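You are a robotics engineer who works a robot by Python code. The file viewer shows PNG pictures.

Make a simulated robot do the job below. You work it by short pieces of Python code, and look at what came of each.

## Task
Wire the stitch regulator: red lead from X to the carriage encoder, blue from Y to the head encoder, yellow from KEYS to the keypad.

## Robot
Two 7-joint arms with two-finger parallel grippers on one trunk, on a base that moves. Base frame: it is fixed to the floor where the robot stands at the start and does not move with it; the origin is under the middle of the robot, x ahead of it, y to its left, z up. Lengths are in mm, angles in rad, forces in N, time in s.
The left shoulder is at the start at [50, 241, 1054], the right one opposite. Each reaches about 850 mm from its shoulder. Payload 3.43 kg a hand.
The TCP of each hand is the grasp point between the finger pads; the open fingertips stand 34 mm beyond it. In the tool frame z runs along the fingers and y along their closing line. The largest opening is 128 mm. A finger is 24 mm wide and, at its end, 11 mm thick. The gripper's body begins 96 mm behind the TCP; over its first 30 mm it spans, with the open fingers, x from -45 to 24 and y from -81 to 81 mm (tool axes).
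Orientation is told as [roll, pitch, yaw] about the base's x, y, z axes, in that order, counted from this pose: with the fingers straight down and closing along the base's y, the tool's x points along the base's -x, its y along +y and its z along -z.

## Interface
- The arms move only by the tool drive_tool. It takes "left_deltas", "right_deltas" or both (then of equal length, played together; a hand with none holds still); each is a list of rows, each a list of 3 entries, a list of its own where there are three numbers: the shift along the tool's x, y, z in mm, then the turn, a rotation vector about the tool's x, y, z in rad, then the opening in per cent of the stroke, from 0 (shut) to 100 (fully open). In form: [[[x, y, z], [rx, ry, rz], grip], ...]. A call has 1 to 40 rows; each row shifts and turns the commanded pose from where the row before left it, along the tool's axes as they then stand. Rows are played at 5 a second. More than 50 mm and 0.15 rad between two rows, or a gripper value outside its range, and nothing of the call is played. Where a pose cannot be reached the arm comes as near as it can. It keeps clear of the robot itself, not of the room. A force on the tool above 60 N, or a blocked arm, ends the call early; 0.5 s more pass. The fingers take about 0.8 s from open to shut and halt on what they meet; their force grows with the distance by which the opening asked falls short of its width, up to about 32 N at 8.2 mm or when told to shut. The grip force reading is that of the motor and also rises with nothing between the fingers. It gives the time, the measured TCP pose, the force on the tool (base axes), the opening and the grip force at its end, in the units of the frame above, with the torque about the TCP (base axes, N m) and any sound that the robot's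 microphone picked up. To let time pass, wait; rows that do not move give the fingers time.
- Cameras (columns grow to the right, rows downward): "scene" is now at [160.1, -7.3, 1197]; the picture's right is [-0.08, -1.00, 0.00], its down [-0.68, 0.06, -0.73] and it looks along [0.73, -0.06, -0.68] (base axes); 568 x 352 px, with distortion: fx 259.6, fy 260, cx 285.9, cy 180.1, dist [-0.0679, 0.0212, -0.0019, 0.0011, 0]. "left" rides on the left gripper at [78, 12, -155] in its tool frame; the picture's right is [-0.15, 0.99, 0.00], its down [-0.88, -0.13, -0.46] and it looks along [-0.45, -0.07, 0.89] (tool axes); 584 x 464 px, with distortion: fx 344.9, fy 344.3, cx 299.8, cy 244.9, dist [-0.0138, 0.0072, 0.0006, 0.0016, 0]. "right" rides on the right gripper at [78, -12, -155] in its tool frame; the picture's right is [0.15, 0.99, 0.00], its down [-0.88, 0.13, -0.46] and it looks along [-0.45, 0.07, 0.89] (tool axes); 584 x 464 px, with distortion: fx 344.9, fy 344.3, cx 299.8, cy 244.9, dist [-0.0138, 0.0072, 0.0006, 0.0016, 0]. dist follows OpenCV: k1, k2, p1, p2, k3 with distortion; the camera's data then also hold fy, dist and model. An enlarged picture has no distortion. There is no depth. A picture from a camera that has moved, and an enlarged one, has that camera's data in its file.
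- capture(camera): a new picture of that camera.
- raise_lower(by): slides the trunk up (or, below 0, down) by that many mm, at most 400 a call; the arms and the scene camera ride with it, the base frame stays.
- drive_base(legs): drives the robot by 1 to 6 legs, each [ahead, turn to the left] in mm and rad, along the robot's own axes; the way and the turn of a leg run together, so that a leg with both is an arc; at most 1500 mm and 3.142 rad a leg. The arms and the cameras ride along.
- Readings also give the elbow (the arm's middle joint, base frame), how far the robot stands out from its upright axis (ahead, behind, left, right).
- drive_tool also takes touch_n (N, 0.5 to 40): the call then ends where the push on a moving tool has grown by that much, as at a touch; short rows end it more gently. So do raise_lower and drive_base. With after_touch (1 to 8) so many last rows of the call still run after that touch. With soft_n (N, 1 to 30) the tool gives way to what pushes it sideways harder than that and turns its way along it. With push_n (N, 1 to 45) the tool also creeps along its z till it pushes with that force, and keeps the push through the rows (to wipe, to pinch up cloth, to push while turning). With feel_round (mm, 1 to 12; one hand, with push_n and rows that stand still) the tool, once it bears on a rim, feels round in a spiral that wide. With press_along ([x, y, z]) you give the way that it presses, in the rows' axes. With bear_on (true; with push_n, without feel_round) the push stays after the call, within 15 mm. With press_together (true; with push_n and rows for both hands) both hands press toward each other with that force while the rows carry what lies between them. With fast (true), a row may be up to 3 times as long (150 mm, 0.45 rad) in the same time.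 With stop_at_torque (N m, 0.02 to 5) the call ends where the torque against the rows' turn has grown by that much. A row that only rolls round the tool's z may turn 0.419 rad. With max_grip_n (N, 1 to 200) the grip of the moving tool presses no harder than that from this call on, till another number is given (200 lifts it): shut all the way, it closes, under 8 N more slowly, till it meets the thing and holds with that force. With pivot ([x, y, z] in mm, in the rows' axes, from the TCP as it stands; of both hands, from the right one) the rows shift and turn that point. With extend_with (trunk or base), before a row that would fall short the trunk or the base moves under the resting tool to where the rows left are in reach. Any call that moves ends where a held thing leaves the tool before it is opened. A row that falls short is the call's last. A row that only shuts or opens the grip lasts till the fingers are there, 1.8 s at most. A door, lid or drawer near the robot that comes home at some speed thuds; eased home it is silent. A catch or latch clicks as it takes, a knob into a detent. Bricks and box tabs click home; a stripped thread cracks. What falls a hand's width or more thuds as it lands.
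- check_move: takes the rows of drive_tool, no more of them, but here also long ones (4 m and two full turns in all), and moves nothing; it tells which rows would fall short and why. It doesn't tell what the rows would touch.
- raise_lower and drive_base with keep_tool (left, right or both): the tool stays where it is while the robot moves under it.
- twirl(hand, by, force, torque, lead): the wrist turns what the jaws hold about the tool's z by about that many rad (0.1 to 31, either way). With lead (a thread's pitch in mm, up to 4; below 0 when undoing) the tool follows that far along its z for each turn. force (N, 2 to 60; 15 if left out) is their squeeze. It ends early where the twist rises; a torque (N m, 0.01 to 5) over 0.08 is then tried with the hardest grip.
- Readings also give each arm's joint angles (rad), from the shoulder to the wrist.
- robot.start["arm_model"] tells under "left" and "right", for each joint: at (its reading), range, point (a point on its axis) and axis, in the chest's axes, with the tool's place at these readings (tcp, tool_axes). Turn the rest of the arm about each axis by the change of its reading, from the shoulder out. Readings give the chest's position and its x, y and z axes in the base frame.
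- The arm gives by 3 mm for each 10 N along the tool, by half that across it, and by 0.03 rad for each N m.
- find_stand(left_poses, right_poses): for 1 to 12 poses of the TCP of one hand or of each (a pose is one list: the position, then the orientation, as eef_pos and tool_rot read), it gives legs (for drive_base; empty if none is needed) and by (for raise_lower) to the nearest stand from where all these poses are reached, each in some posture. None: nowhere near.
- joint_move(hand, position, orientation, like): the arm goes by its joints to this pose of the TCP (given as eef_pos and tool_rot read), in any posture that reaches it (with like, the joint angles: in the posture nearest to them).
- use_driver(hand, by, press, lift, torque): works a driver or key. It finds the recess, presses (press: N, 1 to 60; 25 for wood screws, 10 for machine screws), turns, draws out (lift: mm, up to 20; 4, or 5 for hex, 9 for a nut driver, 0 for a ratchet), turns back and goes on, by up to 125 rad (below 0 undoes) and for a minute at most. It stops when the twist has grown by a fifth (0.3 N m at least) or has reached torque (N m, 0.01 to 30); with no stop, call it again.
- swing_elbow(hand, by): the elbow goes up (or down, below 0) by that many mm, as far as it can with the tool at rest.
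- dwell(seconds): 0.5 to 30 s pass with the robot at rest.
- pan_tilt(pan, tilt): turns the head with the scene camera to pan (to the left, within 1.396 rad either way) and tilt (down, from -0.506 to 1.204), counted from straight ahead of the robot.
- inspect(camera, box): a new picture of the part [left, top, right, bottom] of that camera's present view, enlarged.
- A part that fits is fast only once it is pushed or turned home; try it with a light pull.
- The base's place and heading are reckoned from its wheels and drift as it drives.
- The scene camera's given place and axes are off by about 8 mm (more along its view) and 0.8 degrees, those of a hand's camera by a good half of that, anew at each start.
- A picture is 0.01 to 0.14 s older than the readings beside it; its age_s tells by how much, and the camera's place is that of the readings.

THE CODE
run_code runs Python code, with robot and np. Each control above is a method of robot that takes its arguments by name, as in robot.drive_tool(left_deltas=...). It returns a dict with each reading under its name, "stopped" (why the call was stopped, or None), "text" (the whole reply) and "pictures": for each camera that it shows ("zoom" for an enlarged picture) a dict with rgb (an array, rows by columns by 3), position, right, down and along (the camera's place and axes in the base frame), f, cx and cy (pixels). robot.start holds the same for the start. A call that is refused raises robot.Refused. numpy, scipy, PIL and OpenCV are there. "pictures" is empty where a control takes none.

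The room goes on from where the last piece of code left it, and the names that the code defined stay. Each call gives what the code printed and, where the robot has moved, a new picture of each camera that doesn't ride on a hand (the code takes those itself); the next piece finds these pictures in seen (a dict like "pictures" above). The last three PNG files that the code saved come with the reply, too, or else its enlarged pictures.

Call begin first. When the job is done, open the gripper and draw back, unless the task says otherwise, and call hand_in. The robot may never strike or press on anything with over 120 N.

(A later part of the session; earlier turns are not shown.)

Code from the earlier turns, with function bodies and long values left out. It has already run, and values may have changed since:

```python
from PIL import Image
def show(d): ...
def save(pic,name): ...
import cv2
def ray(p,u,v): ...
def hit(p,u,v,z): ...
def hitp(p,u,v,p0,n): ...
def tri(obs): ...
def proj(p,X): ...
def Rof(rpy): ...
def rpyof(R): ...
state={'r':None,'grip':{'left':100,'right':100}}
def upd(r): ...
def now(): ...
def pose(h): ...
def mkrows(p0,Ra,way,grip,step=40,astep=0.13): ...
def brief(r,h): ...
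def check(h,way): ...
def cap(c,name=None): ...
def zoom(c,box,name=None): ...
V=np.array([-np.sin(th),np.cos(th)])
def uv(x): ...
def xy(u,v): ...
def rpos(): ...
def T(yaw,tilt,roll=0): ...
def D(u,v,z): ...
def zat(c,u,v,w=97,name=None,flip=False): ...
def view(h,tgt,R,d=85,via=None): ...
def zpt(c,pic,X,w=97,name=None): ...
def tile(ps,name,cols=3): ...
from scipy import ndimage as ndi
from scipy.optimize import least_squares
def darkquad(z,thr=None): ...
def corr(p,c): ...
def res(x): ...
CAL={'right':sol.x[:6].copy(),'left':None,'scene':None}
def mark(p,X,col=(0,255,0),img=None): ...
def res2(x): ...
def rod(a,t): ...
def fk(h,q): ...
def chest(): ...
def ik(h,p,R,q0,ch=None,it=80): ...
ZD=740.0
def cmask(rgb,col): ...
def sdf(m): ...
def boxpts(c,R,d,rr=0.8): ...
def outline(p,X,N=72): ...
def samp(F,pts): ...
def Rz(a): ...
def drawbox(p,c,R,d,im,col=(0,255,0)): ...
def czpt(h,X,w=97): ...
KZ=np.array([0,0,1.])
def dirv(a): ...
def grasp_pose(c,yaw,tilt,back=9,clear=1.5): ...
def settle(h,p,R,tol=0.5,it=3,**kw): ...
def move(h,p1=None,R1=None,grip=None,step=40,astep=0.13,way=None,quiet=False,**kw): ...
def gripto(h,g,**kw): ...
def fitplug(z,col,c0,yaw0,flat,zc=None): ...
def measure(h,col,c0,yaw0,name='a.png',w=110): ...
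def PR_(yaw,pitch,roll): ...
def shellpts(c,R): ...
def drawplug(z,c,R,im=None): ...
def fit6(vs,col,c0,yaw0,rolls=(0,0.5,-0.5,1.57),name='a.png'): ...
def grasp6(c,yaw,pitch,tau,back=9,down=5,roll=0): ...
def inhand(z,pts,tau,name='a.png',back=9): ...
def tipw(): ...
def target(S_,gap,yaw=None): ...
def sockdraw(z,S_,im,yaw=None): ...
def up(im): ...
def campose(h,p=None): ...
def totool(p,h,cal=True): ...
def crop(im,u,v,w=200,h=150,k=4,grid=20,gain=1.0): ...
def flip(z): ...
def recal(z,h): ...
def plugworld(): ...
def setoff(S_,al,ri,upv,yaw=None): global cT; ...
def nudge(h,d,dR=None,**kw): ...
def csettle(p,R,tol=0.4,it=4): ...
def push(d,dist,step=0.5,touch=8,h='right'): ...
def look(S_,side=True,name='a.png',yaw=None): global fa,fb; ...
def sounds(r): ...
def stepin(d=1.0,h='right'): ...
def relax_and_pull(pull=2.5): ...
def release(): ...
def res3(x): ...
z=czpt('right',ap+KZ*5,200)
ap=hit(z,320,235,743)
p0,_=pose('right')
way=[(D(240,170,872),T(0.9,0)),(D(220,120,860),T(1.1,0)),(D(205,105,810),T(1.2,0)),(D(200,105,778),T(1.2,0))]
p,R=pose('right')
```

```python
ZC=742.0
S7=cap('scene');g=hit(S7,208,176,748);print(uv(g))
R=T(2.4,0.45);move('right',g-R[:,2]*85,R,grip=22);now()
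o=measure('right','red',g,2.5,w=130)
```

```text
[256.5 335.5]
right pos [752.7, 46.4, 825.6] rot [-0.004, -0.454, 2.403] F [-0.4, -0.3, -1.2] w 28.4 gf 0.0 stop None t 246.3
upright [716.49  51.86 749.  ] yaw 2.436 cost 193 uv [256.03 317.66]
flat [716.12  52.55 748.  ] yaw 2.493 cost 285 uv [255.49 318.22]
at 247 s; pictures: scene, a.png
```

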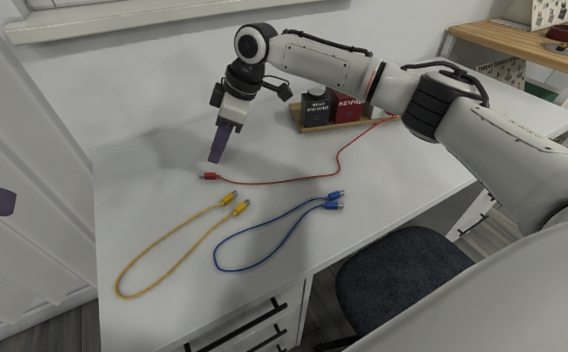

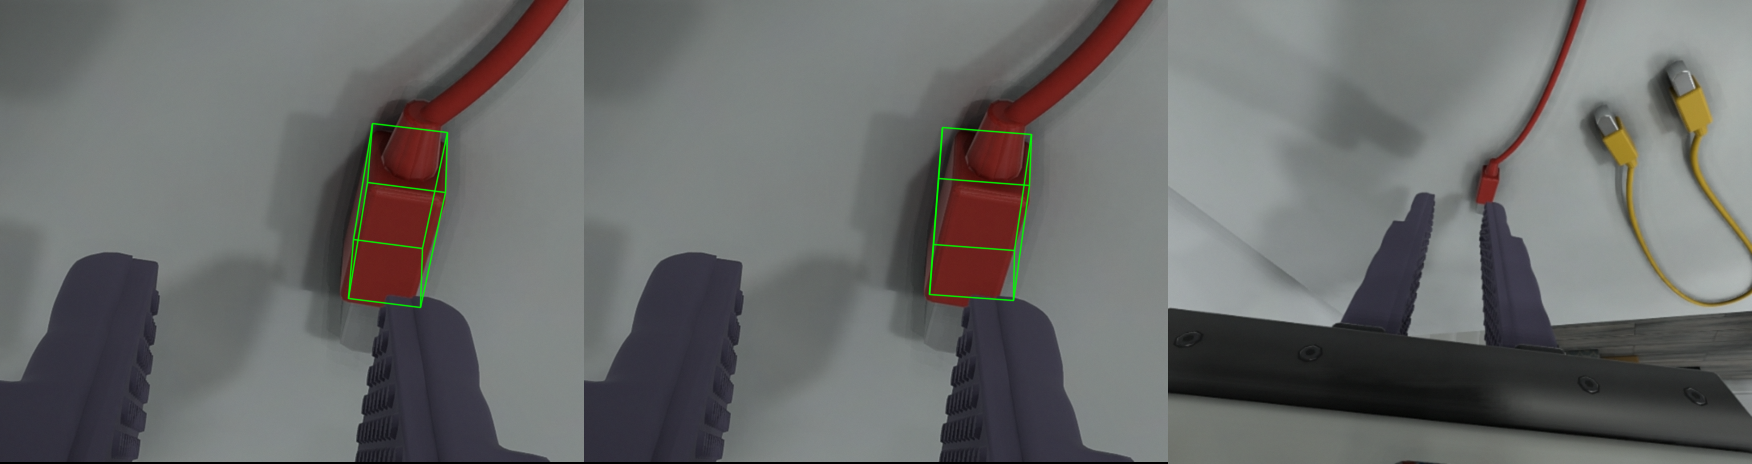

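```python
c=o[0][0];p,R=grasp_pose(c,2.36,0.55,back=7)
move('right',p+KZ*25,R,grip=22);move('right',p+KZ*5,R,step=7);settle('right',p,R,step=3)
z1=czpt('right',c,130)
gripto('right',0)
move('right',p+KZ*60,R,step=12)
way=[(D(450,250,900),T(1.9,0.55)),(D(620,200,930),T(1.4,0.55)),(D(760,170,930),T(0.9,0.55))]
print(check('right',way))
move('right',way=way,step=15,astep=0.06)
tile([z1,flip(cap('right'))],'a.png');zoom('scene',[250,60,490,230],'b.png')
```

```text
right pos [727.4, 41.9, 802.2] rot [0.0, -0.544, 2.362] F [0.2, 0.5, 0.0] w 28.4 gf 0.1 stop None t 248.0
right pos [725.4, 42.0, 781.1] rot [-0.001, -0.552, 2.362] F [0.6, 0.7, -0.2] w 28.4 gf 0.0 stop None t 249.0
right pos [726.3, 41.4, 776.6] rot [0.005, -0.548, 2.355] F [0.3, 0.2, 0.1] w 11.2 gf 32.2 stop None t 253.4
right pos [727.9, 42.8, 838.0] rot [0.005, -0.546, 2.355] F [-0.7, -0.2, -0.3] w 11.2 gf 31.6 stop None t 255.1
every row is in reach
right pos [1163.2, -225.5, 928.6] rot [-0.002, -0.554, 0.898] F [0.1, -0.7, -0.3] w 11.2 gf 31.9 stop None t 262.7
at 263 s; pictures: scene, a.png, b.png
```

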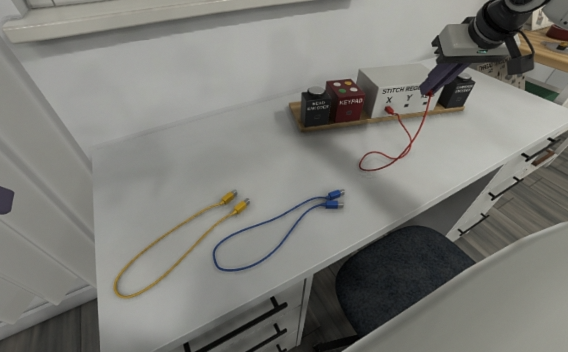

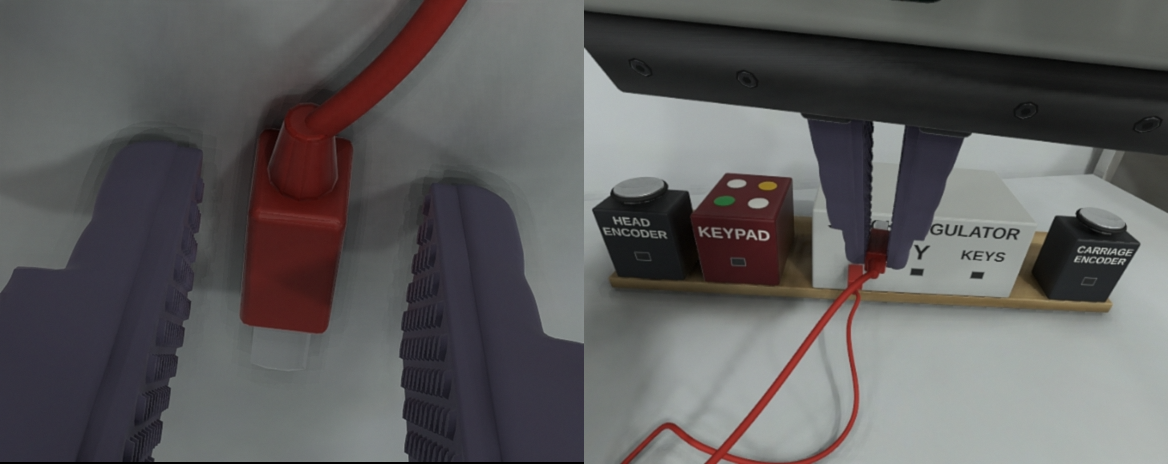

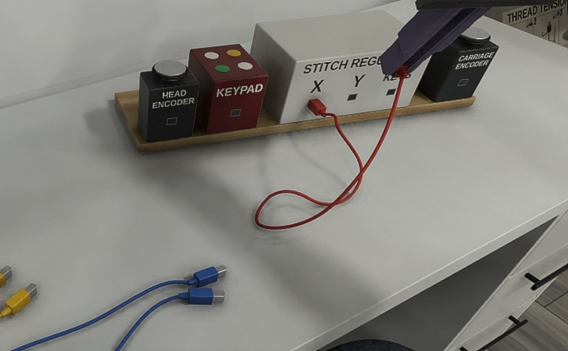

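```python
Wr=D(990,140,747);pw,Rw=grasp_pose(Wr,0.25,0.55,back=7)
way=[(D(880,140,890),T(0.5,0.55)),(pw+KZ*50,Rw),(pw+KZ*8,Rw)]
print(check('right',way))
move('right',way=way,step=12,astep=0.06)
tile([flip(cap('right'))],'a.png');zoom('scene',[290,60,530,230],'b.png')
```

```text
every row is in reach
right pos [1361.7, -318.4, 784.8] rot [0.002, -0.55, 0.252] F [0.4, 0.3, -1.0] w 11.2 gf 31.8 stop None t 268.2
at 268 s; pictures: scene, a.png, b.png
```

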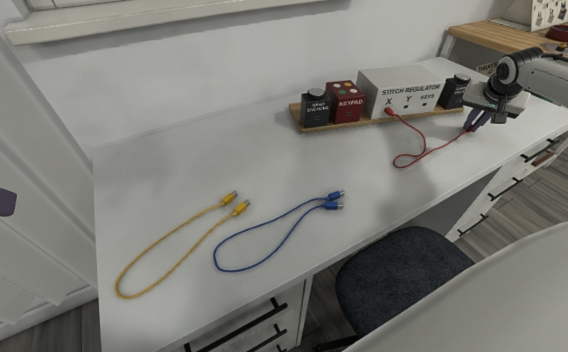

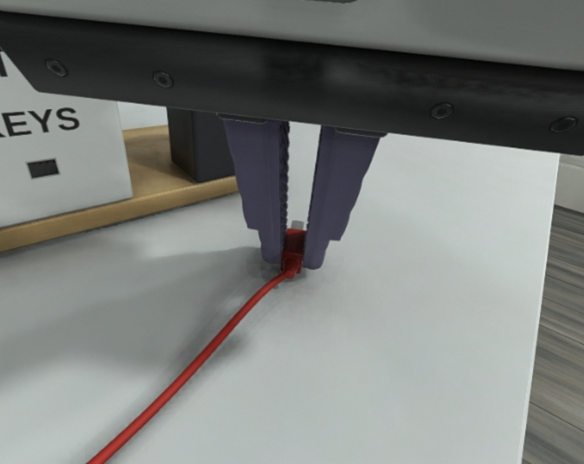

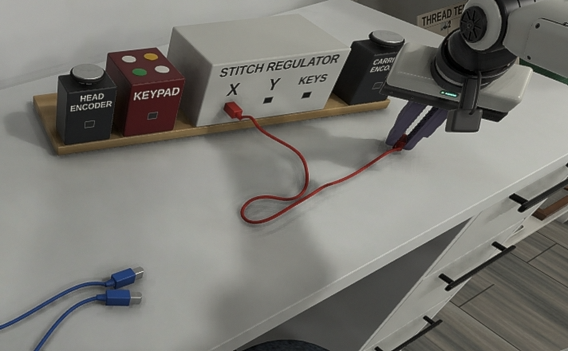

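```python
move('right',pw+KZ*0.5,Rw,step=3)
gripto('right',24)
move('right',pw+KZ*45-dirv(0.25)*15,Rw,step=10)
gripto('right',45);now()
z=czpt('right',Wr,150)
tile([flip(z),flip(cap('right'))],'a.png');zoom('scene',[290,60,530,230],'b.png')
```

```text
right pos [1361.6, -318.0, 777.2] rot [0.003, -0.551, 0.249] F [1.2, -0.5, 1.1] w 11.2 gf 32.3 stop None t 269.1
right pos [1360.6, -318.5, 776.9] rot [0.003, -0.551, 0.249] F [0.3, 0.4, -0.2] w 30.0 gf 0.1 stop None t 269.8
right pos [1349.7, -324.5, 821.3] rot [0.003, -0.551, 0.249] F [-0.7, 0.6, -0.2] w 30.0 gf 0.0 stop None t 271.3
right pos [1350.0, -324.1, 820.8] rot [0.003, -0.551, 0.249] F [1.0, 0.1, -0.7] w 57.4 gf 0.0 stop None t 272.7
at 273 s; pictures: scene, a.png, b.png
```

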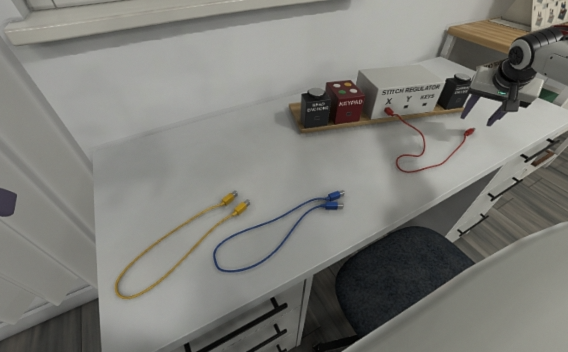

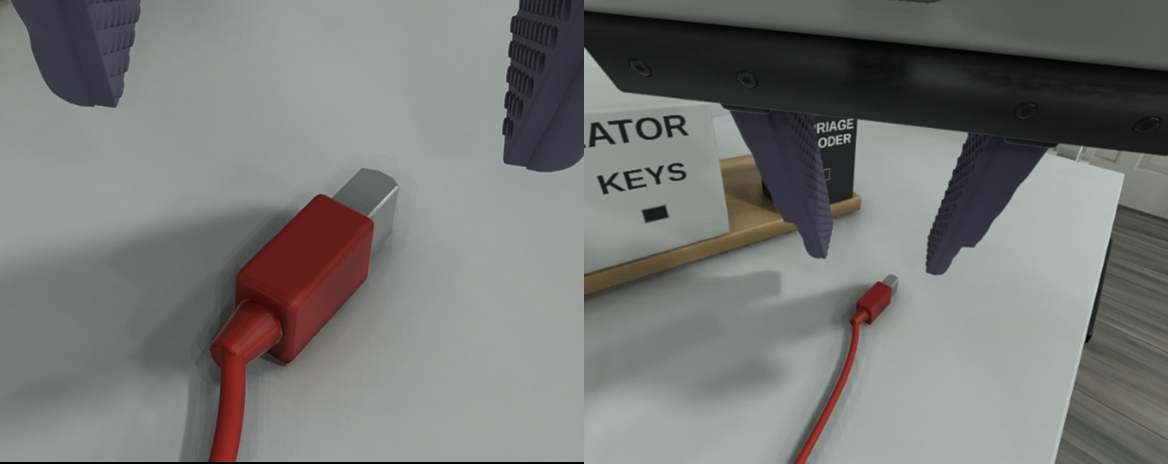

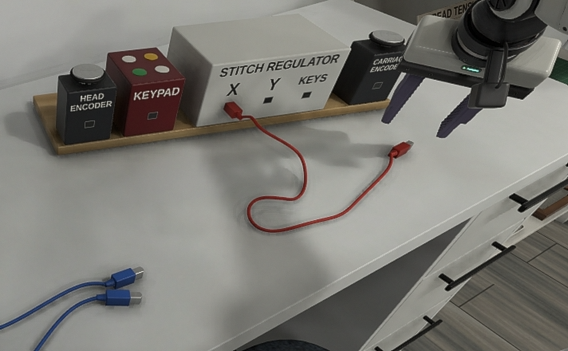

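```python
move('right',way=[(D(880,120,930),T(0.6,0.55)),(D(560,170,1020),T(1.2,0.4)),(D(300,190,1030),T(1.3,0.3))],grip=100)
move('left',D(30,190,1030),T(1.3,0.3))
r=upd(robot.raise_lower(by=60));print(r['stands out'],r['left_elbow'],r['right_elbow'])
r=upd(robot.drive_base(legs=[[-560,0],[0,-np.pi/2+0.006]]));print(r['stopped'],rpos())
robot.pan_tilt(pan=0.25,tilt=0.75)
A5=cap('scene')
```

```text
right pos [723.2, -79.4, 1031.5] rot [-0.002, -0.298, 1.291] F [0.7, -0.1, -0.3] w 127.8 gf 0.0 stop None t 277.7
left pos [463.7, -10.6, 1029.9] rot [0.008, -0.296, 1.299] F [-0.5, 0.2, -0.6] w 128.0 gf 0.0 stop None t 278.7
[511.0, 280.0, 460.0, 455.0] [166.9, -112.2, 1211.4] [922.1, -332.7, 1215.7]
None (array([ 156.1 , -835.84]), 0.028000000000000025)
at 289 s; pictures: scene
```

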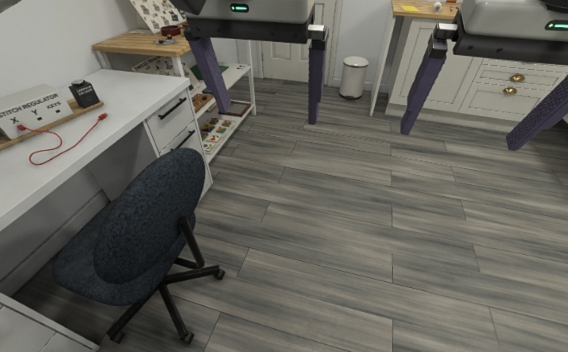

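```python
print('casters',uv(hit(A5,220,273,30)),uv(hit(A5,188,337,30)),'back',uv(hit(A5,203,165,830)),uv(hit(A5,198,262,450)),'desk corner',uv(hit(A5,189,78,740)),'shelf',uv(hit(A5,210,185,0)),uv(hit(A5,254,112,0)))
r=upd(robot.drive_base(legs=[[0,-0.028],[1065,0],[0,np.pi/2]]));print(r['stopped'],rpos())
robot.pan_tilt(pan=0.3,tilt=0.85)
A6=cap('scene');P5=cap('left');P6=cap('right');tile([flip(P5),flip(P6)],'a.png')
```

```text
casters [ 830.22 -316.93] [ 518.77 -314.94] back [ 755.1  -461.66] [ 669.61 -394.39] desk corner [1464.79   42.62] shelf [1422.94   57.68] [2487.27  137.1 ]
None (array([1218.28, -832.09]), 1.584)
at 299 s; pictures: scene, a.png
```

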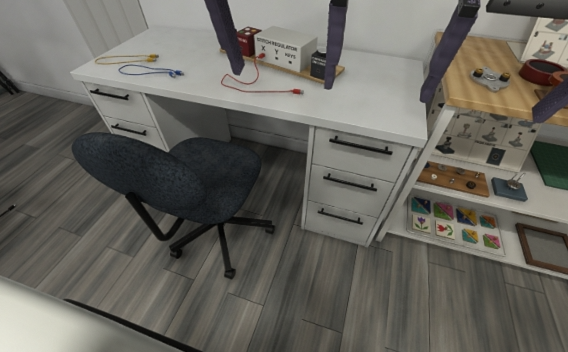

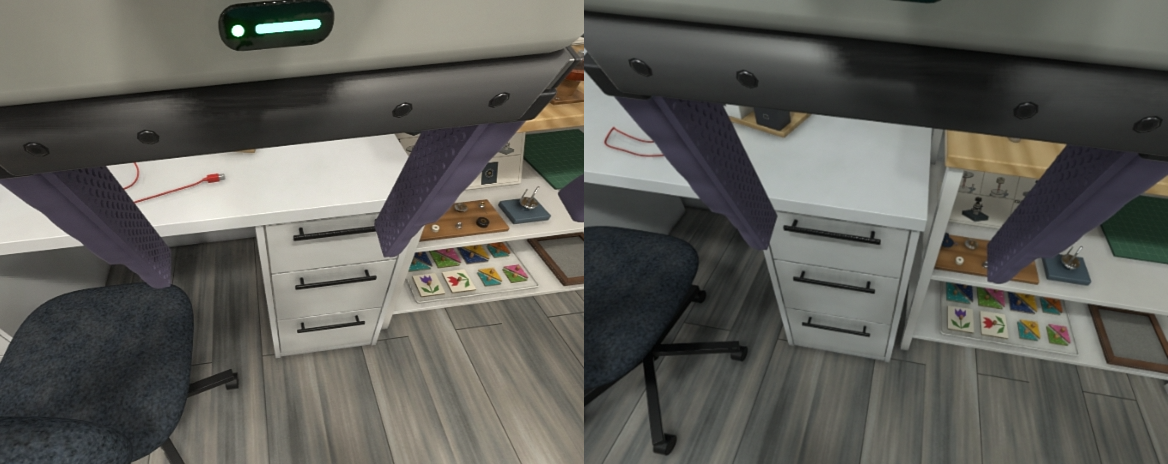

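```python
f5=flip(P5);f6_=flip(corr(P6,CAL['right']))
x,e=tri([(A6,445,101),(f6_,948-584,165)]);print('table corner',uv(x),x[2],e)
print('desk corner',uv(hit(A6,427,140,740)),uv(hit(f6_,929-584,216,740)),'edge',uv(hit(f5,0,243,740)),uv(hit(f5,370,197,740)))
print('casters',uv(hit(A6,229,273,30)),uv(hit(A6,270,229,30)),uv(hit(f6_,664-584,443,30)),uv(hit(f6_,738-584,353,30)),'seat',uv(hit(f5,192,330,460)),uv(hit(f6_,697-584,265,460)))
print('back',uv(hit(A6,205,195,720)),uv(hit(f5,155,447,720)))
print('things',uv(hit(A6,490,80,x[2])),uv(hit(A6,535,75,x[2])))
```

```text
table corner [1424.34   36.21] 864.5821631544673 [10.32, 10.32]
desk corner [1418.39   31.26] [1419.8    21.33] edge [557.82  17.06] [1280.63   17.28]
casters [ 783.85 -309.97] [889.3  -20.51] [ 787.86 -333.12] [891.54 -48.9 ] seat [862.86 -68.33] [858.05   3.93]
back [ 863.52 -352.02] [ 894.67 -357.33]
things [1573.16  232.16] [1727.53  321.4 ]
at 299 s; pictures: none, as the robot has not moved
```

```python
r=upd(robot.drive_base(legs=[[0,-0.013],[535,0]]));print(r['stopped'],rpos())
r=upd(robot.raise_lower(by=-50));print(r['chest position'],r['left_joint angles'],r['right_joint angles'],r['left_elbow'],r['right_elbow'])
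robot.pan_tilt(pan=0.4,tilt=0.8)
A7=cap('scene');P5=cap('left');P6=cap('right');tile([flip(P5),flip(P6)],'a.png')
```

```text
None (array([1215.51, -302.44]), 1.562)
[1474.5, -803.9, 1063.9] [1.932, 0.581, -1.381, 1.719, 1.653, -1.791, 1.157] [1.944, 0.564, -1.401, 1.689, 1.66, -1.77, 1.138] [1179.0, -404.1, 1165.4] [1933.4, -622.7, 1167.0]
at 305 s; pictures: scene, a.png
```

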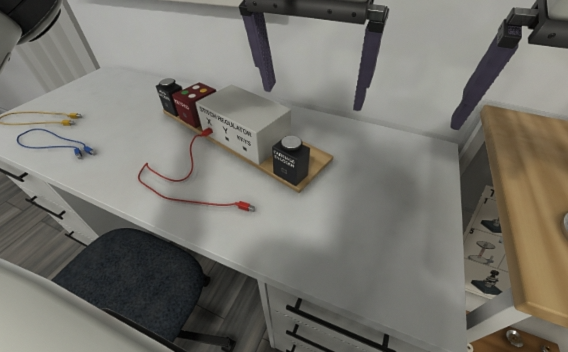

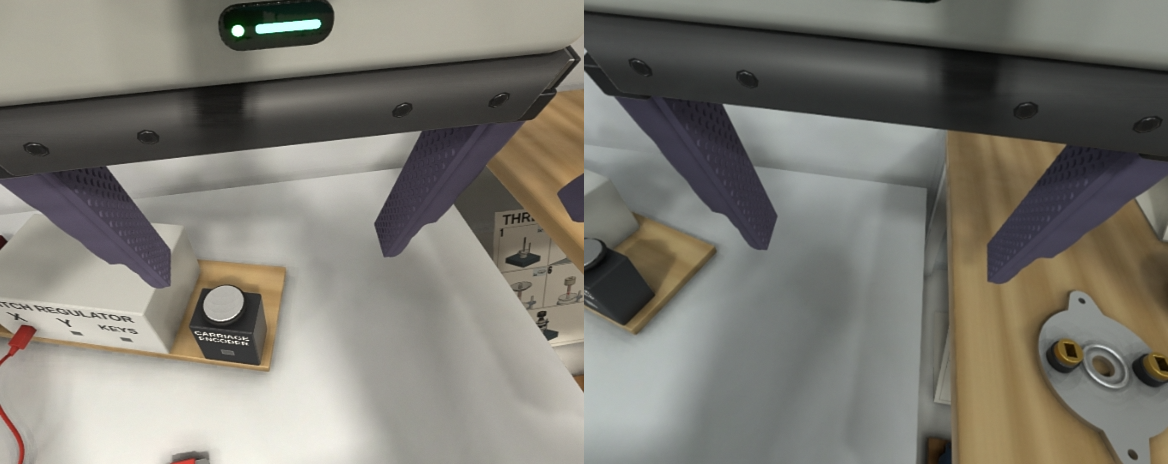

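```python
sY=hit(A7,227,139,787);sK=hit(A7,245,149,787);sC=hit(A7,284,170,787);print(uv(sY),uv(sK),uv(sC))
calL=[];zs=[]
move('left',D(960,120,960),T(1.1,0.5))
views=[(sK,1.04,0.7,0,130),(sK,0.75,0.6,0,150),(sK,1.04,0.95,0,150),(sK,1.5,0.7,0,140),(sY,1.04,0.6,0.4,160),(sK,1.1,0.7,-0.45,150),(sK,1.2,0.7,0,105)]
cur=[sY,sK];first=True
for tg,yw,tl,ro,d in views:
    R=T(yw,tl,ro);p=tg-R[:,2]*d
    tx=check('left',[(p,R)])
    if 'every row' not in tx: print(tx[:150]);continue
    move('left',p,R,quiet=True);now()
    pic=cap('left')
    for j,s in enumerate(cur):
        u,v=proj(pic,s)[0]
        if not(50<u<534 and 40<v<300): continue
        z=zat('left',u,v);b=darkquad(z)
        if b and b[0]<150: calL.append((j,z,b[1],b[2]));zs.append(cv2.drawMarker(z['rgb'].copy(),(int(b[1]),int(b[2])),(0,255,0))[::2,::2])
        print(j,b and np.round(b,1))
    if first:
        ZOL=[zat('left',200,225),zat('left',417,195)];first=False
tile(zs,'a.png',6)
gripto('left',12);now();wL=state['r']['left_gripper_width'];ZFL=zat('left',310,210)
tile([crop(ZOL[0]['rgb'],330,235,130,300,3,gain=1.3),crop(ZOL[1]['rgb'],290,235,130,300,3,gain=1.3),crop(ZFL['rgb'],292,200,300,200,3,gain=1.3)],'b.png')
```

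```text
[825.15 301.84] [890.03 283.02] [1011.36  249.62]
left pos [1342.6, -326.6, 958.8] rot [0.001, -0.504, 1.097] F [-0.1, -0.6, -0.5] w 128.0 gf 0.1 stop None t 306.3
0 [  85.2  220.9  184.2 5141. ]
1 [  81.6  230.3  177.5 5026. ]
0 [ 113.2  183.2  199.7 4498. ]
1 [  93.7  205.9  193.8 3632. ]
0 [  64.5  230.3  212.1 5311. ]
1 [  54.8  241.1  210.6 5240. ]
0 [  61.7  288.3  169.4 3496. ]
1 [  65.   289.5  166.  4358. ]
0 [  56.7  243.2  202.2 3874. ]
1 [  57.4  245.   198.  4233. ]
0 [ 115.4  215.9  144.3 5119. ]
1 [ 103.8  231.9  146.5 4514. ]
0 [  79.7  235.   175.3 5784. ]
1 [  77.9  237.7  175.2 6082. ]
left pos [1296.4, -211.3, 866.1] rot [-0.005, -0.697, 1.197] F [1.0, -0.2, -0.6] w 15.8 gf 0.0 stop None t 321.1
at 322 s; pictures: scene, a.png
```

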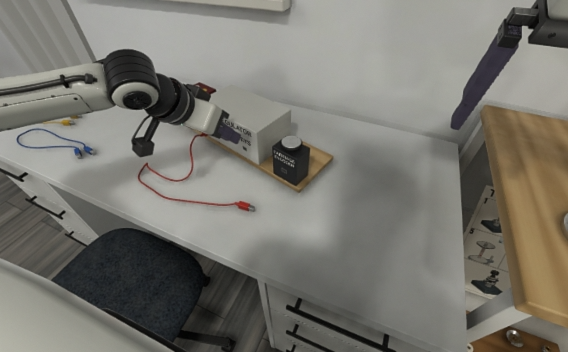

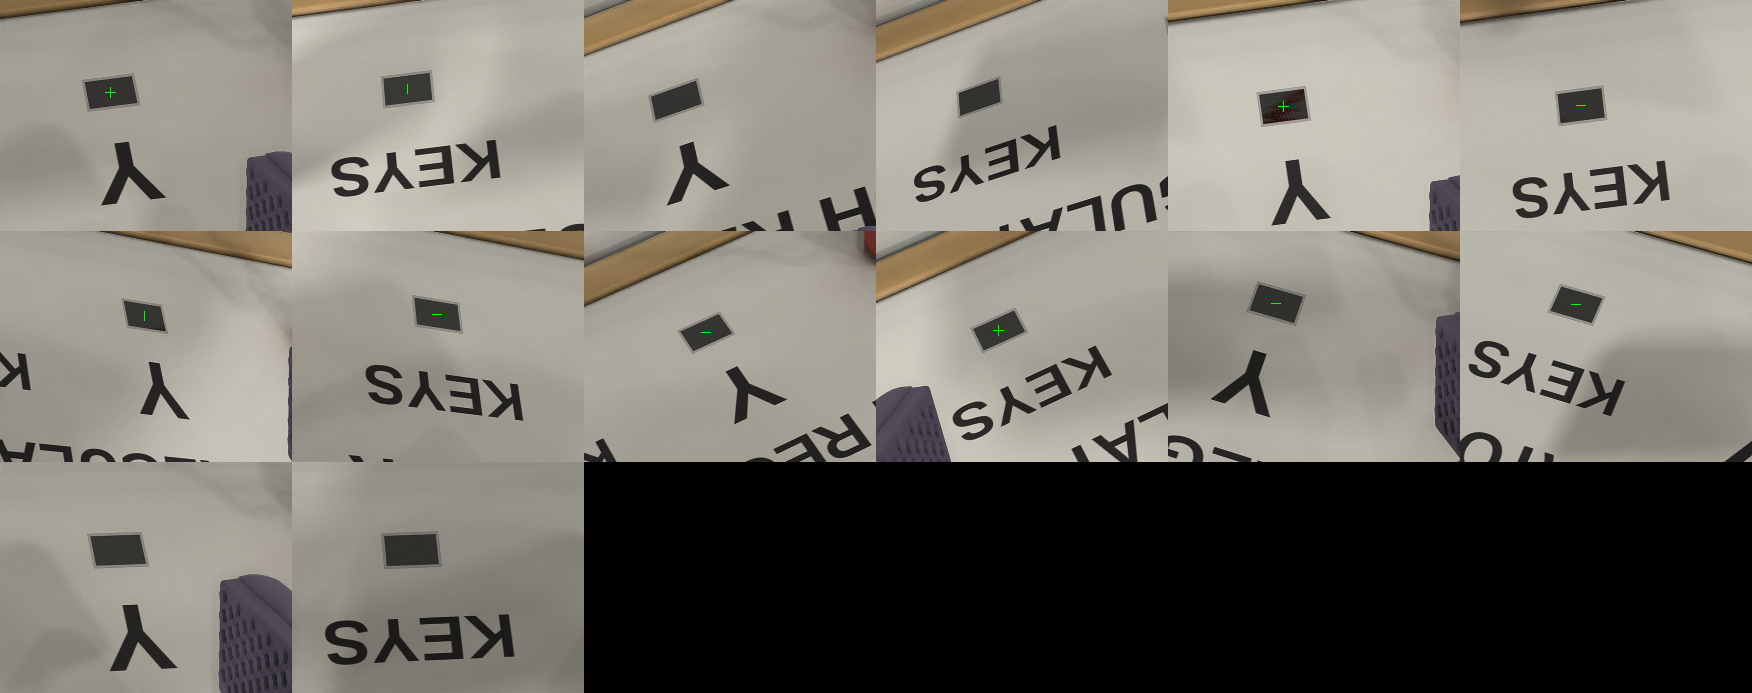

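```python
Image.fromarray(np.hstack([crop(ZOL[0]['rgb'],320,235,130,300,3),crop(ZOL[1]['rgb'],290,235,130,300,3),crop(ZFL['rgb'],292,200,300,300,3)])).save('a.png')
```

```text
at 322 s; pictures: a.png
```

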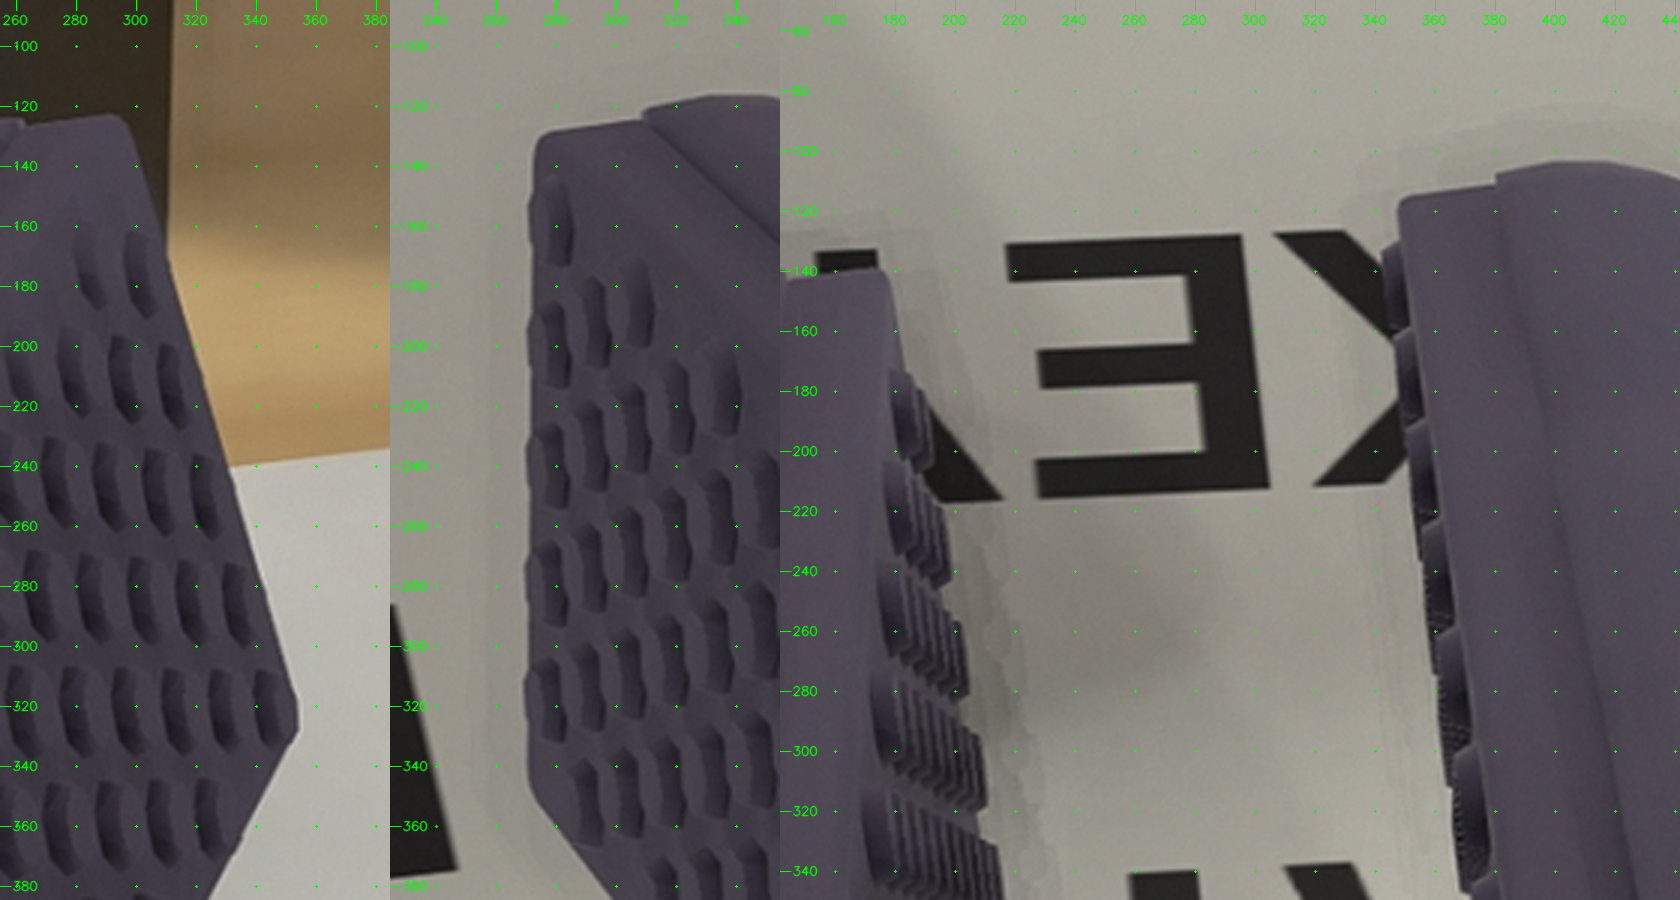

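```python
ZOLt=[totool(z,'left',False) for z in ZOL];ZFLt=totool(ZFL,'left',False)
def resL(x):
    c=x[:6];P_=x[6:12].reshape(2,3);b,hw,zt=x[12:15];o=[]
    for j,z,u,v in calL: o+=list((proj(corr(z,c),P_[j])[0]-[u,v])/4)
    o+=list((proj(corr(ZOLt[0],c),[[hw,-64-b,zt],[-hw,-64-b,zt]])-[[297,121.5],[355,327]]).ravel()/2.5)
    o+=list((proj(corr(ZOLt[1],c),[[hw,64+b,zt],[-hw,64+b,zt]])-[[273,129],[270.5,349]]).ravel()/2.5)
    o+=list((proj(corr(ZFLt,c),[[hw,-wL/2-b,zt],[hw,wL/2+b,zt]])-[[177,138],[347.5,116]]).ravel()/2.5)
    return np.r_[o,(zt-33.7)/0.4,(hw-11.9)/0.4,(b-.9)/.3,c[:3]/4,c[3:]/0.007,(P_[0,2]-P_[1,2])/0.3]
sl=least_squares(resL,np.r_[np.zeros(6),sY,sK,1,11.9,34],x_scale=[1,1,1,.003,.003,.003]+[1]*9)
print(np.round(sl.x[:6],4).tolist(),sl.x[12:]);PB_=sl.x[6:12].reshape(2,3);print(PB_,np.linalg.norm(PB_[1]-PB_[0]));print(resL(sl.x))
CAL['left']=sl.x[:6].copy()
NYB=np.arctan2(*(PB_[1]-PB_[0])[[1,0]])+np.pi/2;print('yaw',NYB)
sC=sC+(PB_[1]-sK)
zs=[]
for yw,tl,d in((1.04,0.75,110),(0.65,0.75,120),(1.55,0.75,120)):
    R=T(yw,tl);move('left',sC-R[:,2]*d,R,grip=80,quiet=True);now();zs.append(flip(czpt('left',sC)))
tile([crop(z['rgb'],292,232,190,160,3,gain=1.5) for z in zs],'a.png');ZC3=zs
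```

```text
[-4.8316, 5.0741, -8.8179, -0.0032, 0.0013, -0.0072] [ 0.77 11.84 33.8 ]
[[1265.88 -137.45  792.5 ]
 [1321.08 -171.05  792.53]] 64.61900145365607
[-0.56  0.73 -0.32  0.71  1.44  0.73  1.33  0.73 -0.75  0.62 -0.3   0.65
  0.14 -1.73 -0.35 -1.92 -0.35  0.03 -0.28  0.05 -0.74  0.53 -0.53  0.38
  1.15 -1.06  0.96 -0.85 -0.36  0.49  0.35 -0.12 -0.11 -0.16  0.18  0.2
 -0.38  0.23 -0.22 -0.28  0.26 -0.15 -0.42 -1.21  1.27 -2.2  -0.46  0.18
 -1.03 -0.1 ]
yaw 1.0239789417563667
at 328 s; pictures: scene, a.png
```

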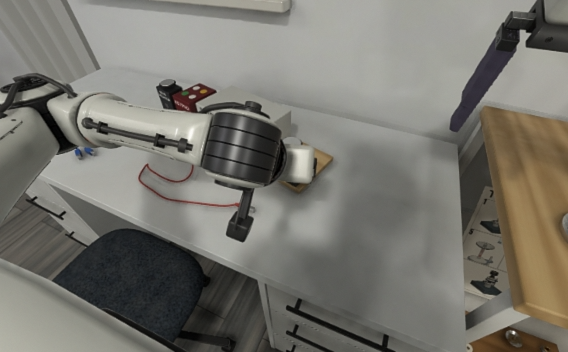

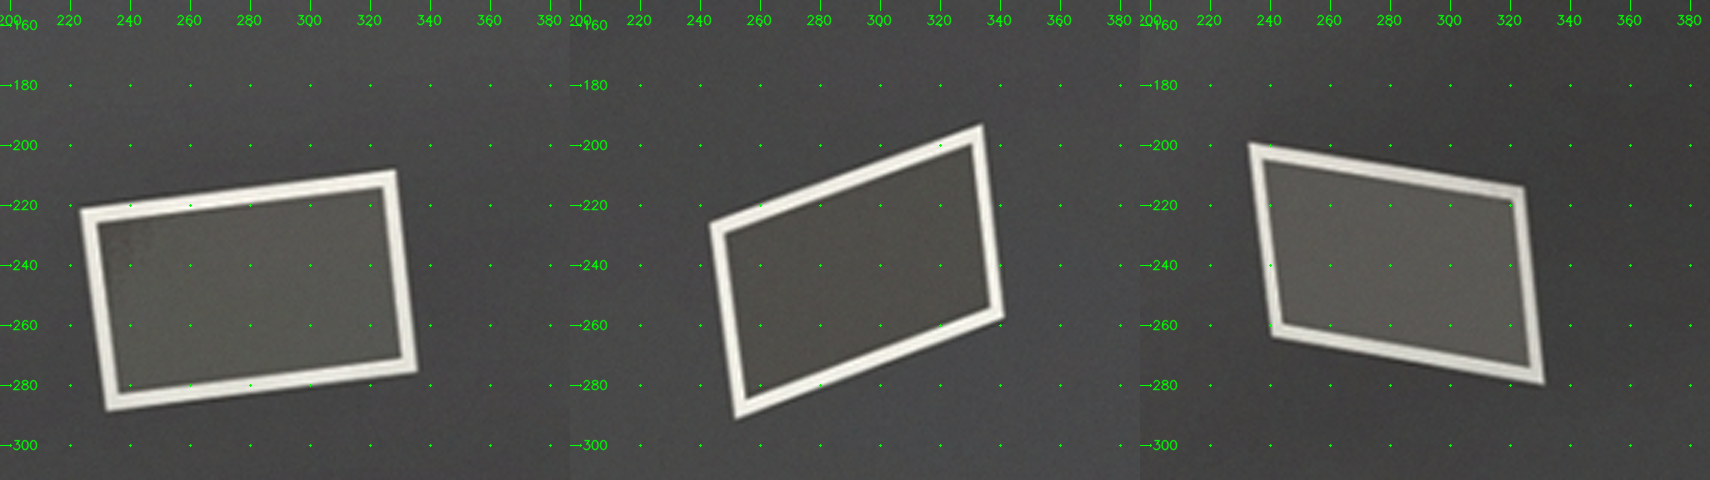

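```python
cs=[[(223,221.5),(328.5,208),(336,275.5),(232,289)],[(243,226),(334,192.5),(341.5,257.5),(251.5,291.5)],[(232.5,198.5),(324.5,214),(332,280),(240.5,264)]]
def sockfit(zs,cs,s0,yaw0,wh=(14.3,10.5)):
    def f(x):
        o=[]
        for k,(z,c) in enumerate(zip(zs,cs)):
            Pn=np.array([[0,1,1],[0,-1,1],[0,-1,-1],[0,1,-1]])*np.array([0,x[4],x[5]])/2
            o+=list((proj(z,x[:3]+x[6+3*k:9+3*k]+Pn@Rz(x[3]).T)-np.array(c)).ravel())
        return np.r_[o,x[6:]*1.0]
    s=least_squares(f,np.r_[s0,yaw0,wh,np.zeros(3*len(zs))]);print(s.x[:3],'yaw %.3f'%s.x[3],s.x[4:6],s.x[6:],s.cost);return s.x[:3],s.x[3]
SC,yC=sockfit(ZC3,cs,sC,1.03);print(uv(SC))
move('left',way=[(D(950,120,900),T(1.2,0.6)),(D(830,130,990),T(1.2,0.5))])
g=hit(A7,244,206,748);print(uv(g),hit(A7,251,208,748)-hit(A7,239,205,748))
for yw in (0.0,np.pi,-np.pi):
    for tl in (0,0.3): print(yw,tl,ik('right',g+KZ*28,T(yw,tl),state['r']['right_joint angles']))
```

```text
[1427.81 -236.56  791.06] yaw 1.026 [14.33 10.67] [-0.56 -0.1  -0.5   0.26 -0.11  0.18  0.3   0.21  0.31] 0.8952307525798835
[1018.51  229.42]
  !! short by 5.6 [1.543, 1.491, -1.059, 2.096, 1.567, -1.552, 0.51]
left pos [1222.1, -281.5, 995.0] rot [-0.001, -0.505, 1.197] F [0.1, 0.4, 0.1] w 103.2 gf 0.1 stop None t 329.6
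[957.62 145.77] [28.62 -4.97  0.  ]
0.0 0 (array([ 1.43, -0.39, -1.55,  0.6 ,  1.42, -1.54,  2.51]), np.float64(212.80938431942428), np.float64(0.010000000000000009), array([1664.03, -518.43, 1026.38]))
0.0 0.3 (array([ 1.4 , -0.39, -1.58,  0.21,  1.23, -1.73,  2.43]), np.float64(479.96923841492435), np.float64(0.010000000000000009), array([1663.74, -519.45, 1019.65]))
3.141592653589793 0 (array([ 1.43, -0.39, -1.55,  0.59,  1.42, -1.53, -0.64]), np.float64(213.6655097651468), np.float64(0.010000000000000009), array([1664.04, -518.38, 1026.75]))
3.141592653589793 0.3 (array([ 1.4 , -0.39, -1.52,  0.54,  1.59, -1.3 , -0.81]), np.float64(139.15911767887985), np.float64(0.010000000000000009), array([1663.73, -519.57, 1018.88]))
-3.141592653589793 0 (array([ 1.43, -0.39, -1.55,  0.59,  1.42, -1.53, -0.64]), np.float64(213.66550976514543), np.float64(0.010000000000000009), array([1664.04, -518.38, 1026.75]))
-3.141592653589793 0.3 (array([ 1.4 , -0.39, -1.52,  0.54,  1.59, -1.3 , -0.81]), np.float64(139.15911767888323), np.float64(0.010000000000000009), array([1663.73, -519.57, 1018.88]))
at 330 s; pictures: scene
```

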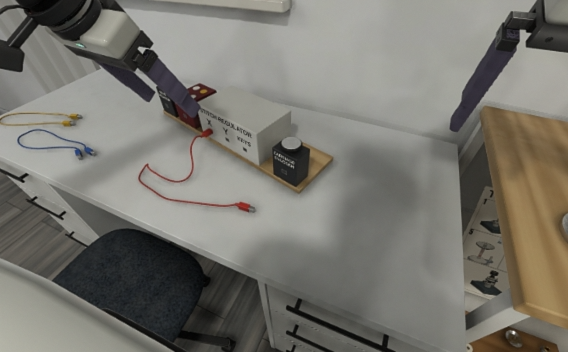

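```python
move('left',way=[(D(1000,100,920),T(0.8,0.2)),(D(1060,110,800),T(0.5,0))],grip=0)
r=move('left',D(1060,110,760),step=2,touch_n=3,quiet=True);now();print('tip z',pose('left')[0][2]-34,campose('left')[0][2]-34,state['r']['left_mean force'])
move('left',D(1050,110,850),quiet=True)
vs=[]
for yw,tl in((0.7,0.3),(-0.15,0.55)):
    R=T(yw,tl);move('left',g-R[:,2]*85,R,grip=45);now();vs.append(czpt('left',g,120))
m=ndi.gaussian_filter(ndi.distance_transform_edt(cmask(vs[1]['rgb'],'red')),8);v,u=np.unravel_index(np.argmax(m),m.shape)
c0=hit(vs[1],u,v,749)
f6=fit6(vs,'red',c0,-0.17,rolls=(0,1.57,1.2,1.9))
print(state['r']['left_joint angles'])
```

```text
left pos [1432.7, -364.0, 797.2] rot [0.0, 0.004, 0.503] F [0.2, -0.2, 0.5] w 0.0 gf 25.5 stop None t 331.9
  >> stopped in row 14 (left hand): the force on the tool changed by as much as was asked; the commanded pose now lies on the row's line, as far along as the tool got
tip z 740.3 741.1761600560659 [-0.23, -0.08, -0.3]
left pos [1330.0, -315.1, 828.3] rot [0.001, -0.297, 0.691] F [0.3, 0.9, 0.5] w 58.1 gf 0.1 stop None t 337.4
left pos [1302.8, -295.3, 820.4] rot [-0.004, -0.556, -0.147] F [0.4, -0.4, -0.5] w 58.1 gf 0.0 stop None t 339.7
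costs [(132, np.float64(1.57)), (143, np.float64(1.55)), (143, np.float64(1.55)), (437, np.float64(0.08))]
c [1349.06 -314.64  751.63] uv [963.45 133.17] yaw -0.249 pitch -0.020 roll 1.574
[1.18, 1.306, -1.255, 1.751, 1.953, -1.251, -1.1]
at 340 s; pictures: scene, a.png
```

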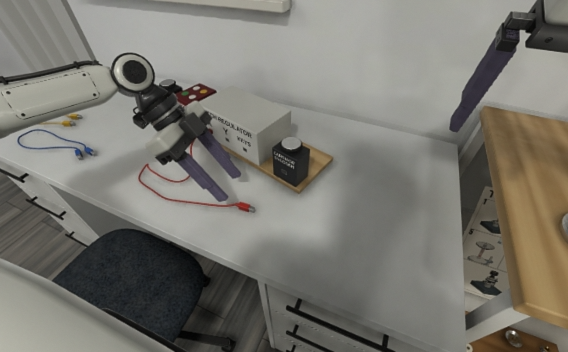

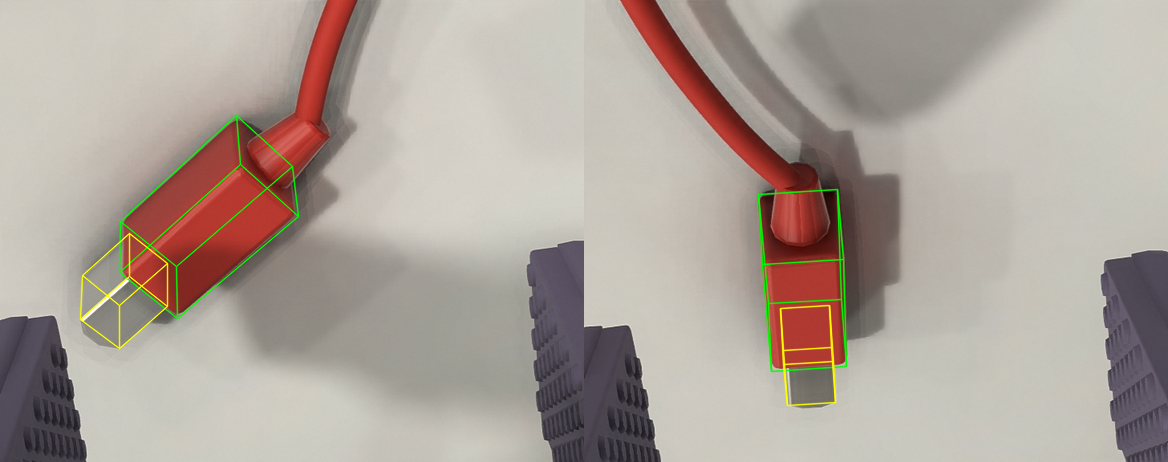

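```python
c=f6[0].copy();yp=f6[1]
p,R=grasp_pose(c,yp,0.55,back=7.5)
move('left',p+KZ*25,R,grip=21);move('left',p+KZ*5,R,step=7);settle('left',p,R,step=3)
z1=zat('left',310,215,110)
gripto('left',0)
move('left',p+KZ*70,R,step=12)
z2=zat('left',310,215,110)
tile([z1,z2],'a.png')
# candidate hand-over poses
def ho_poses(Pc,yaw,up_,tau=0.55):
    Rp=PR_(yaw,-up_,0);Rm=Rp@T(0,tau);pm=Pc+Rp@np.array([-9,0,-5])-Rm@np.array([12,0,34.])
    return Rp,pm,Rm
def helper_pose(Pc,Rp,ang,depth=15):
    # tool z = -axis; ang=0: closing along the plug frame's y, camera below
    Rh=Rp@np.array([[0,0,-1],[0,-1,0],[-1,0,0]],float).T@Rz(ang)
    Rh=Rp@np.stack([[0,0,-1],[0,-1,0],[-1,0,0]],1)@Rz(ang)
    return Pc+Rp[:,0]*(depth+34),Rh
for uvz,yw,upp in(((1130,110,900),-0.27,0.3),((1130,110,900),-0.6,0.3),((1130,130,900),-0.6,0.45),((1160,120,900),-0.8,0.3)):
    Pc=D(*uvz);Rp,pm,Rm=ho_poses(Pc,yw,upp);print(uvz,yw,upp,'main',ik('left',pm,Rm,state['r']['left_joint angles']))
    for ang in(0,np.pi/2,-np.pi/2,np.pi):
        ph,Rh=helper_pose(Pc,Rp,ang);print('   ',round(ang,2),round(np.linalg.det(Rh)),ik('right',ph,Rh,state['r']['right_joint angles']))
```

```text
left pos [1333.5, -310.9, 802.0] rot [0.006, -0.545, -0.253] F [-0.4, -0.2, 0.1] w 26.7 gf 0.1 stop None t 340.9
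left pos [1335.1, -311.7, 781.9] rot [-0.001, -0.558, -0.25] F [0.6, 0.0, 0.3] w 26.7 gf 0.1 stop None t 342.0
left pos [1336.0, -312.4, 778.5] rot [0.009, -0.554, -0.254] F [-0.3, 0.2, 0.2] w 11.3 gf 31.8 stop None t 345.9
left pos [1332.8, -311.8, 845.4] rot [-0.002, -0.548, -0.249] F [0.1, 1.0, 0.5] w 11.3 gf 31.7 stop None t 347.6
(1130, 110, 900) -0.27 0.3 main (array([ 1.14,  1.05, -1.01,  1.99,  2.  , -1.16, -0.74]), np.float64(2.5454610437970463e-13), np.float64(0.5202721176426275), array([1051.17, -464.62, 1007.16]))
    0 1 (array([ 0.88,  0.69, -0.99,  1.93,  1.9 , -0.78, -0.8 ]), np.float64(2.3140265605152196e-13), np.float64(0.5787390719188443), array([1952.64, -679.61,  916.23]))
    1.57 1 (array([ 0.84,  0.67, -0.94,  1.93,  1.87, -0.81,  0.78]), np.float64(2.660559206484139e-13), np.float64(0.578835684613743), array([1947.88, -680.88,  908.07]))
    -1.57 1 (array([ 1.65,  0.75, -1.94,  1.93, -0.07,  0.38, -0.11]), np.float64(1.6421462765725176e-13), np.float64(0.5787450077687746), array([1977.22, -645.5 , 1079.44]))
    3.14 1 (array([ 1.01,  0.74, -1.16,  1.93,  2.03, -0.67,  2.27]), np.float64(2.8040305448924403e-13), np.float64(0.5787178903251846), array([1966.94, -674.41,  946.78]))
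(1130, 110, 900) -0.6 0.3 main (array([ 1.23,  0.87, -1.07,  1.72,  2.14, -1.43, -1.08]), np.float64(1.758955047961705e-13), np.float64(0.5775697129939601), array([1095.47, -431.02, 1006.1 ]))
    0 1 (array([ 1.19,  0.85, -1.48,  2.25,  0.83, -0.34,  0.44]), np.float64(4.3536778781337137e-13), np.float64(0.25934705098735034), array([1988.94, -684.69,  988.71]))
    1.57 1 (array([ 0.92,  0.8 , -1.18,  2.25,  1.02, -0.49,  1.72]), np.float64(2.9688881063972233e-13), np.float64(0.25941685896766575), array([1974.86, -699.91,  935.4 ]))
    -1.57 1 (array([ 1.55,  0.83, -1.87,  2.25,  0.14, -0.21, -0.3 ]), np.float64(4.620868921152659e-13), np.float64(0.25924949759450255), array([1989.45, -664.7 , 1057.25]))
    3.14 1 (array([ 0.28,  0.22, -0.41,  2.25,  1.03, -1.22,  2.74]), np.float64(3.3664382159962504e-13), np.float64(0.2594093584163395), array([1807.27, -741.24,  780.04]))
(1130, 130, 900) -0.6 0.45 main (array([ 1.11,  0.82, -0.96,  1.57,  2.2 , -1.47, -1.2 ]), np.float64(2.678495443999446e-13), np.float64(0.5376765264736927), array([1106.15, -432.34,  979.25]))
    0 1 (array([ 1.26,  0.77, -1.39,  2.18,  1.15, -0.56,  0.24]), np.float64(3.5338230845521875e-13), np.float64(0.3317958724887453), array([1977.98, -660.34,  998.83]))
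    1.57 1 (array([ 1.11,  0.74, -1.22,  2.18,  1.16, -0.67,  1.73]), np.float64(3.963960693357034e-13), np.float64(0.3318554881323217), array([1969.87, -664.9 ,  966.26]))
    -1.57 1 (array([ 1.7 ,  0.75, -1.87,  2.18,  0.93, -0.27, -0.92]), np.float64(4.781492489711894e-13), np.float64(0.33171709957080386), array([1977.44, -647.25, 1092.9 ]))
    3.14 1 (array([ 0.46,  0.19, -0.44,  2.18,  0.98, -1.4 ,  2.86]), np.float64(3.334752373233842e-13), np.float64(0.1469683111876443), array([1810.23, -688.24,  801.36]))
(1160, 120, 900) -0.8 0.3 main (array([ 1.33,  0.68, -1.17,  1.5 ,  2.18, -1.55, -1.24]), np.float64(2.0932037539138348e-13), np.float64(0.45644737099652), array([1152.22, -401.25, 1015.42]))
    0 1 (array([ 1.09,  0.9 , -1.42,  2.39,  0.37, -0.54,  0.88]), np.float64(2.5251308746072737e-13), np.float64(0.11892522381023563), array([1994.61, -707.14,  973.89]))
    1.57 1 (array([ 0.68,  0.8 , -0.99,  2.39,  0.64, -0.68,  2.  ]), np.float64(2.1827929041010742e-13), np.float64(0.11901401639025755), array([1965.83, -732.55,  897.81]))
    -1.57 1 (array([ 1.4 ,  0.9 , -1.75,  2.39,  0.1 , -0.49, -0.3 ]), np.float64(3.281722918041682e-13), np.float64(0.11883603545857158), array([1999.51, -688.53, 1028.99]))
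    3.14 1 (array([ 0.1 ,  0.05, -0.3 ,  2.39,  0.77, -1.33,  2.74]), np.float64(2.0586314867633285e-13), np.float64(0.11900325237047316), array([1743.47, -775.84,  761.12]))
at 348 s; pictures: scene, a.png
```

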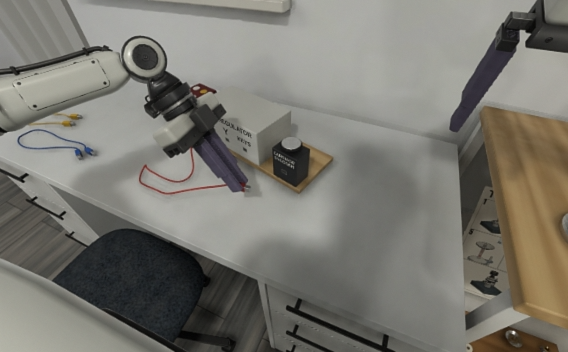

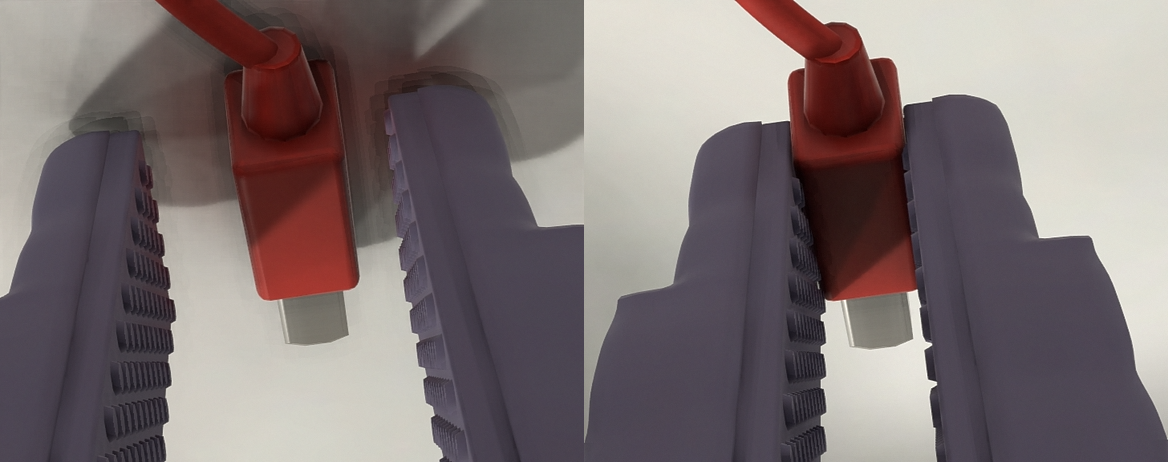

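```python
Pc=D(1130,110,930);Rp,pm,Rm=ho_poses(Pc,-0.27,0.35)
print(check('left',[(pm,Rm)]))
move('left',pm,Rm,step=15,astep=0.06);settle('left',pm,Rm)
ph,Rh=helper_pose(Pc,Rp,0,depth=15+25)
way=[(D(1380,140,1040),T(2.1,0.8)),(ph+Rp[:,0]*50+KZ*30,Rh),(ph,Rh)]
print(check('right',way))
```

```text
every row is in reach
left pos [1478.2, -373.9, 952.4] rot [0.01, -0.899, -0.276] F [0.3, -0.3, 1.0] w 11.3 gf 32.0 stop None t 350.6
every row is in reach
at 354 s; pictures: scene
```

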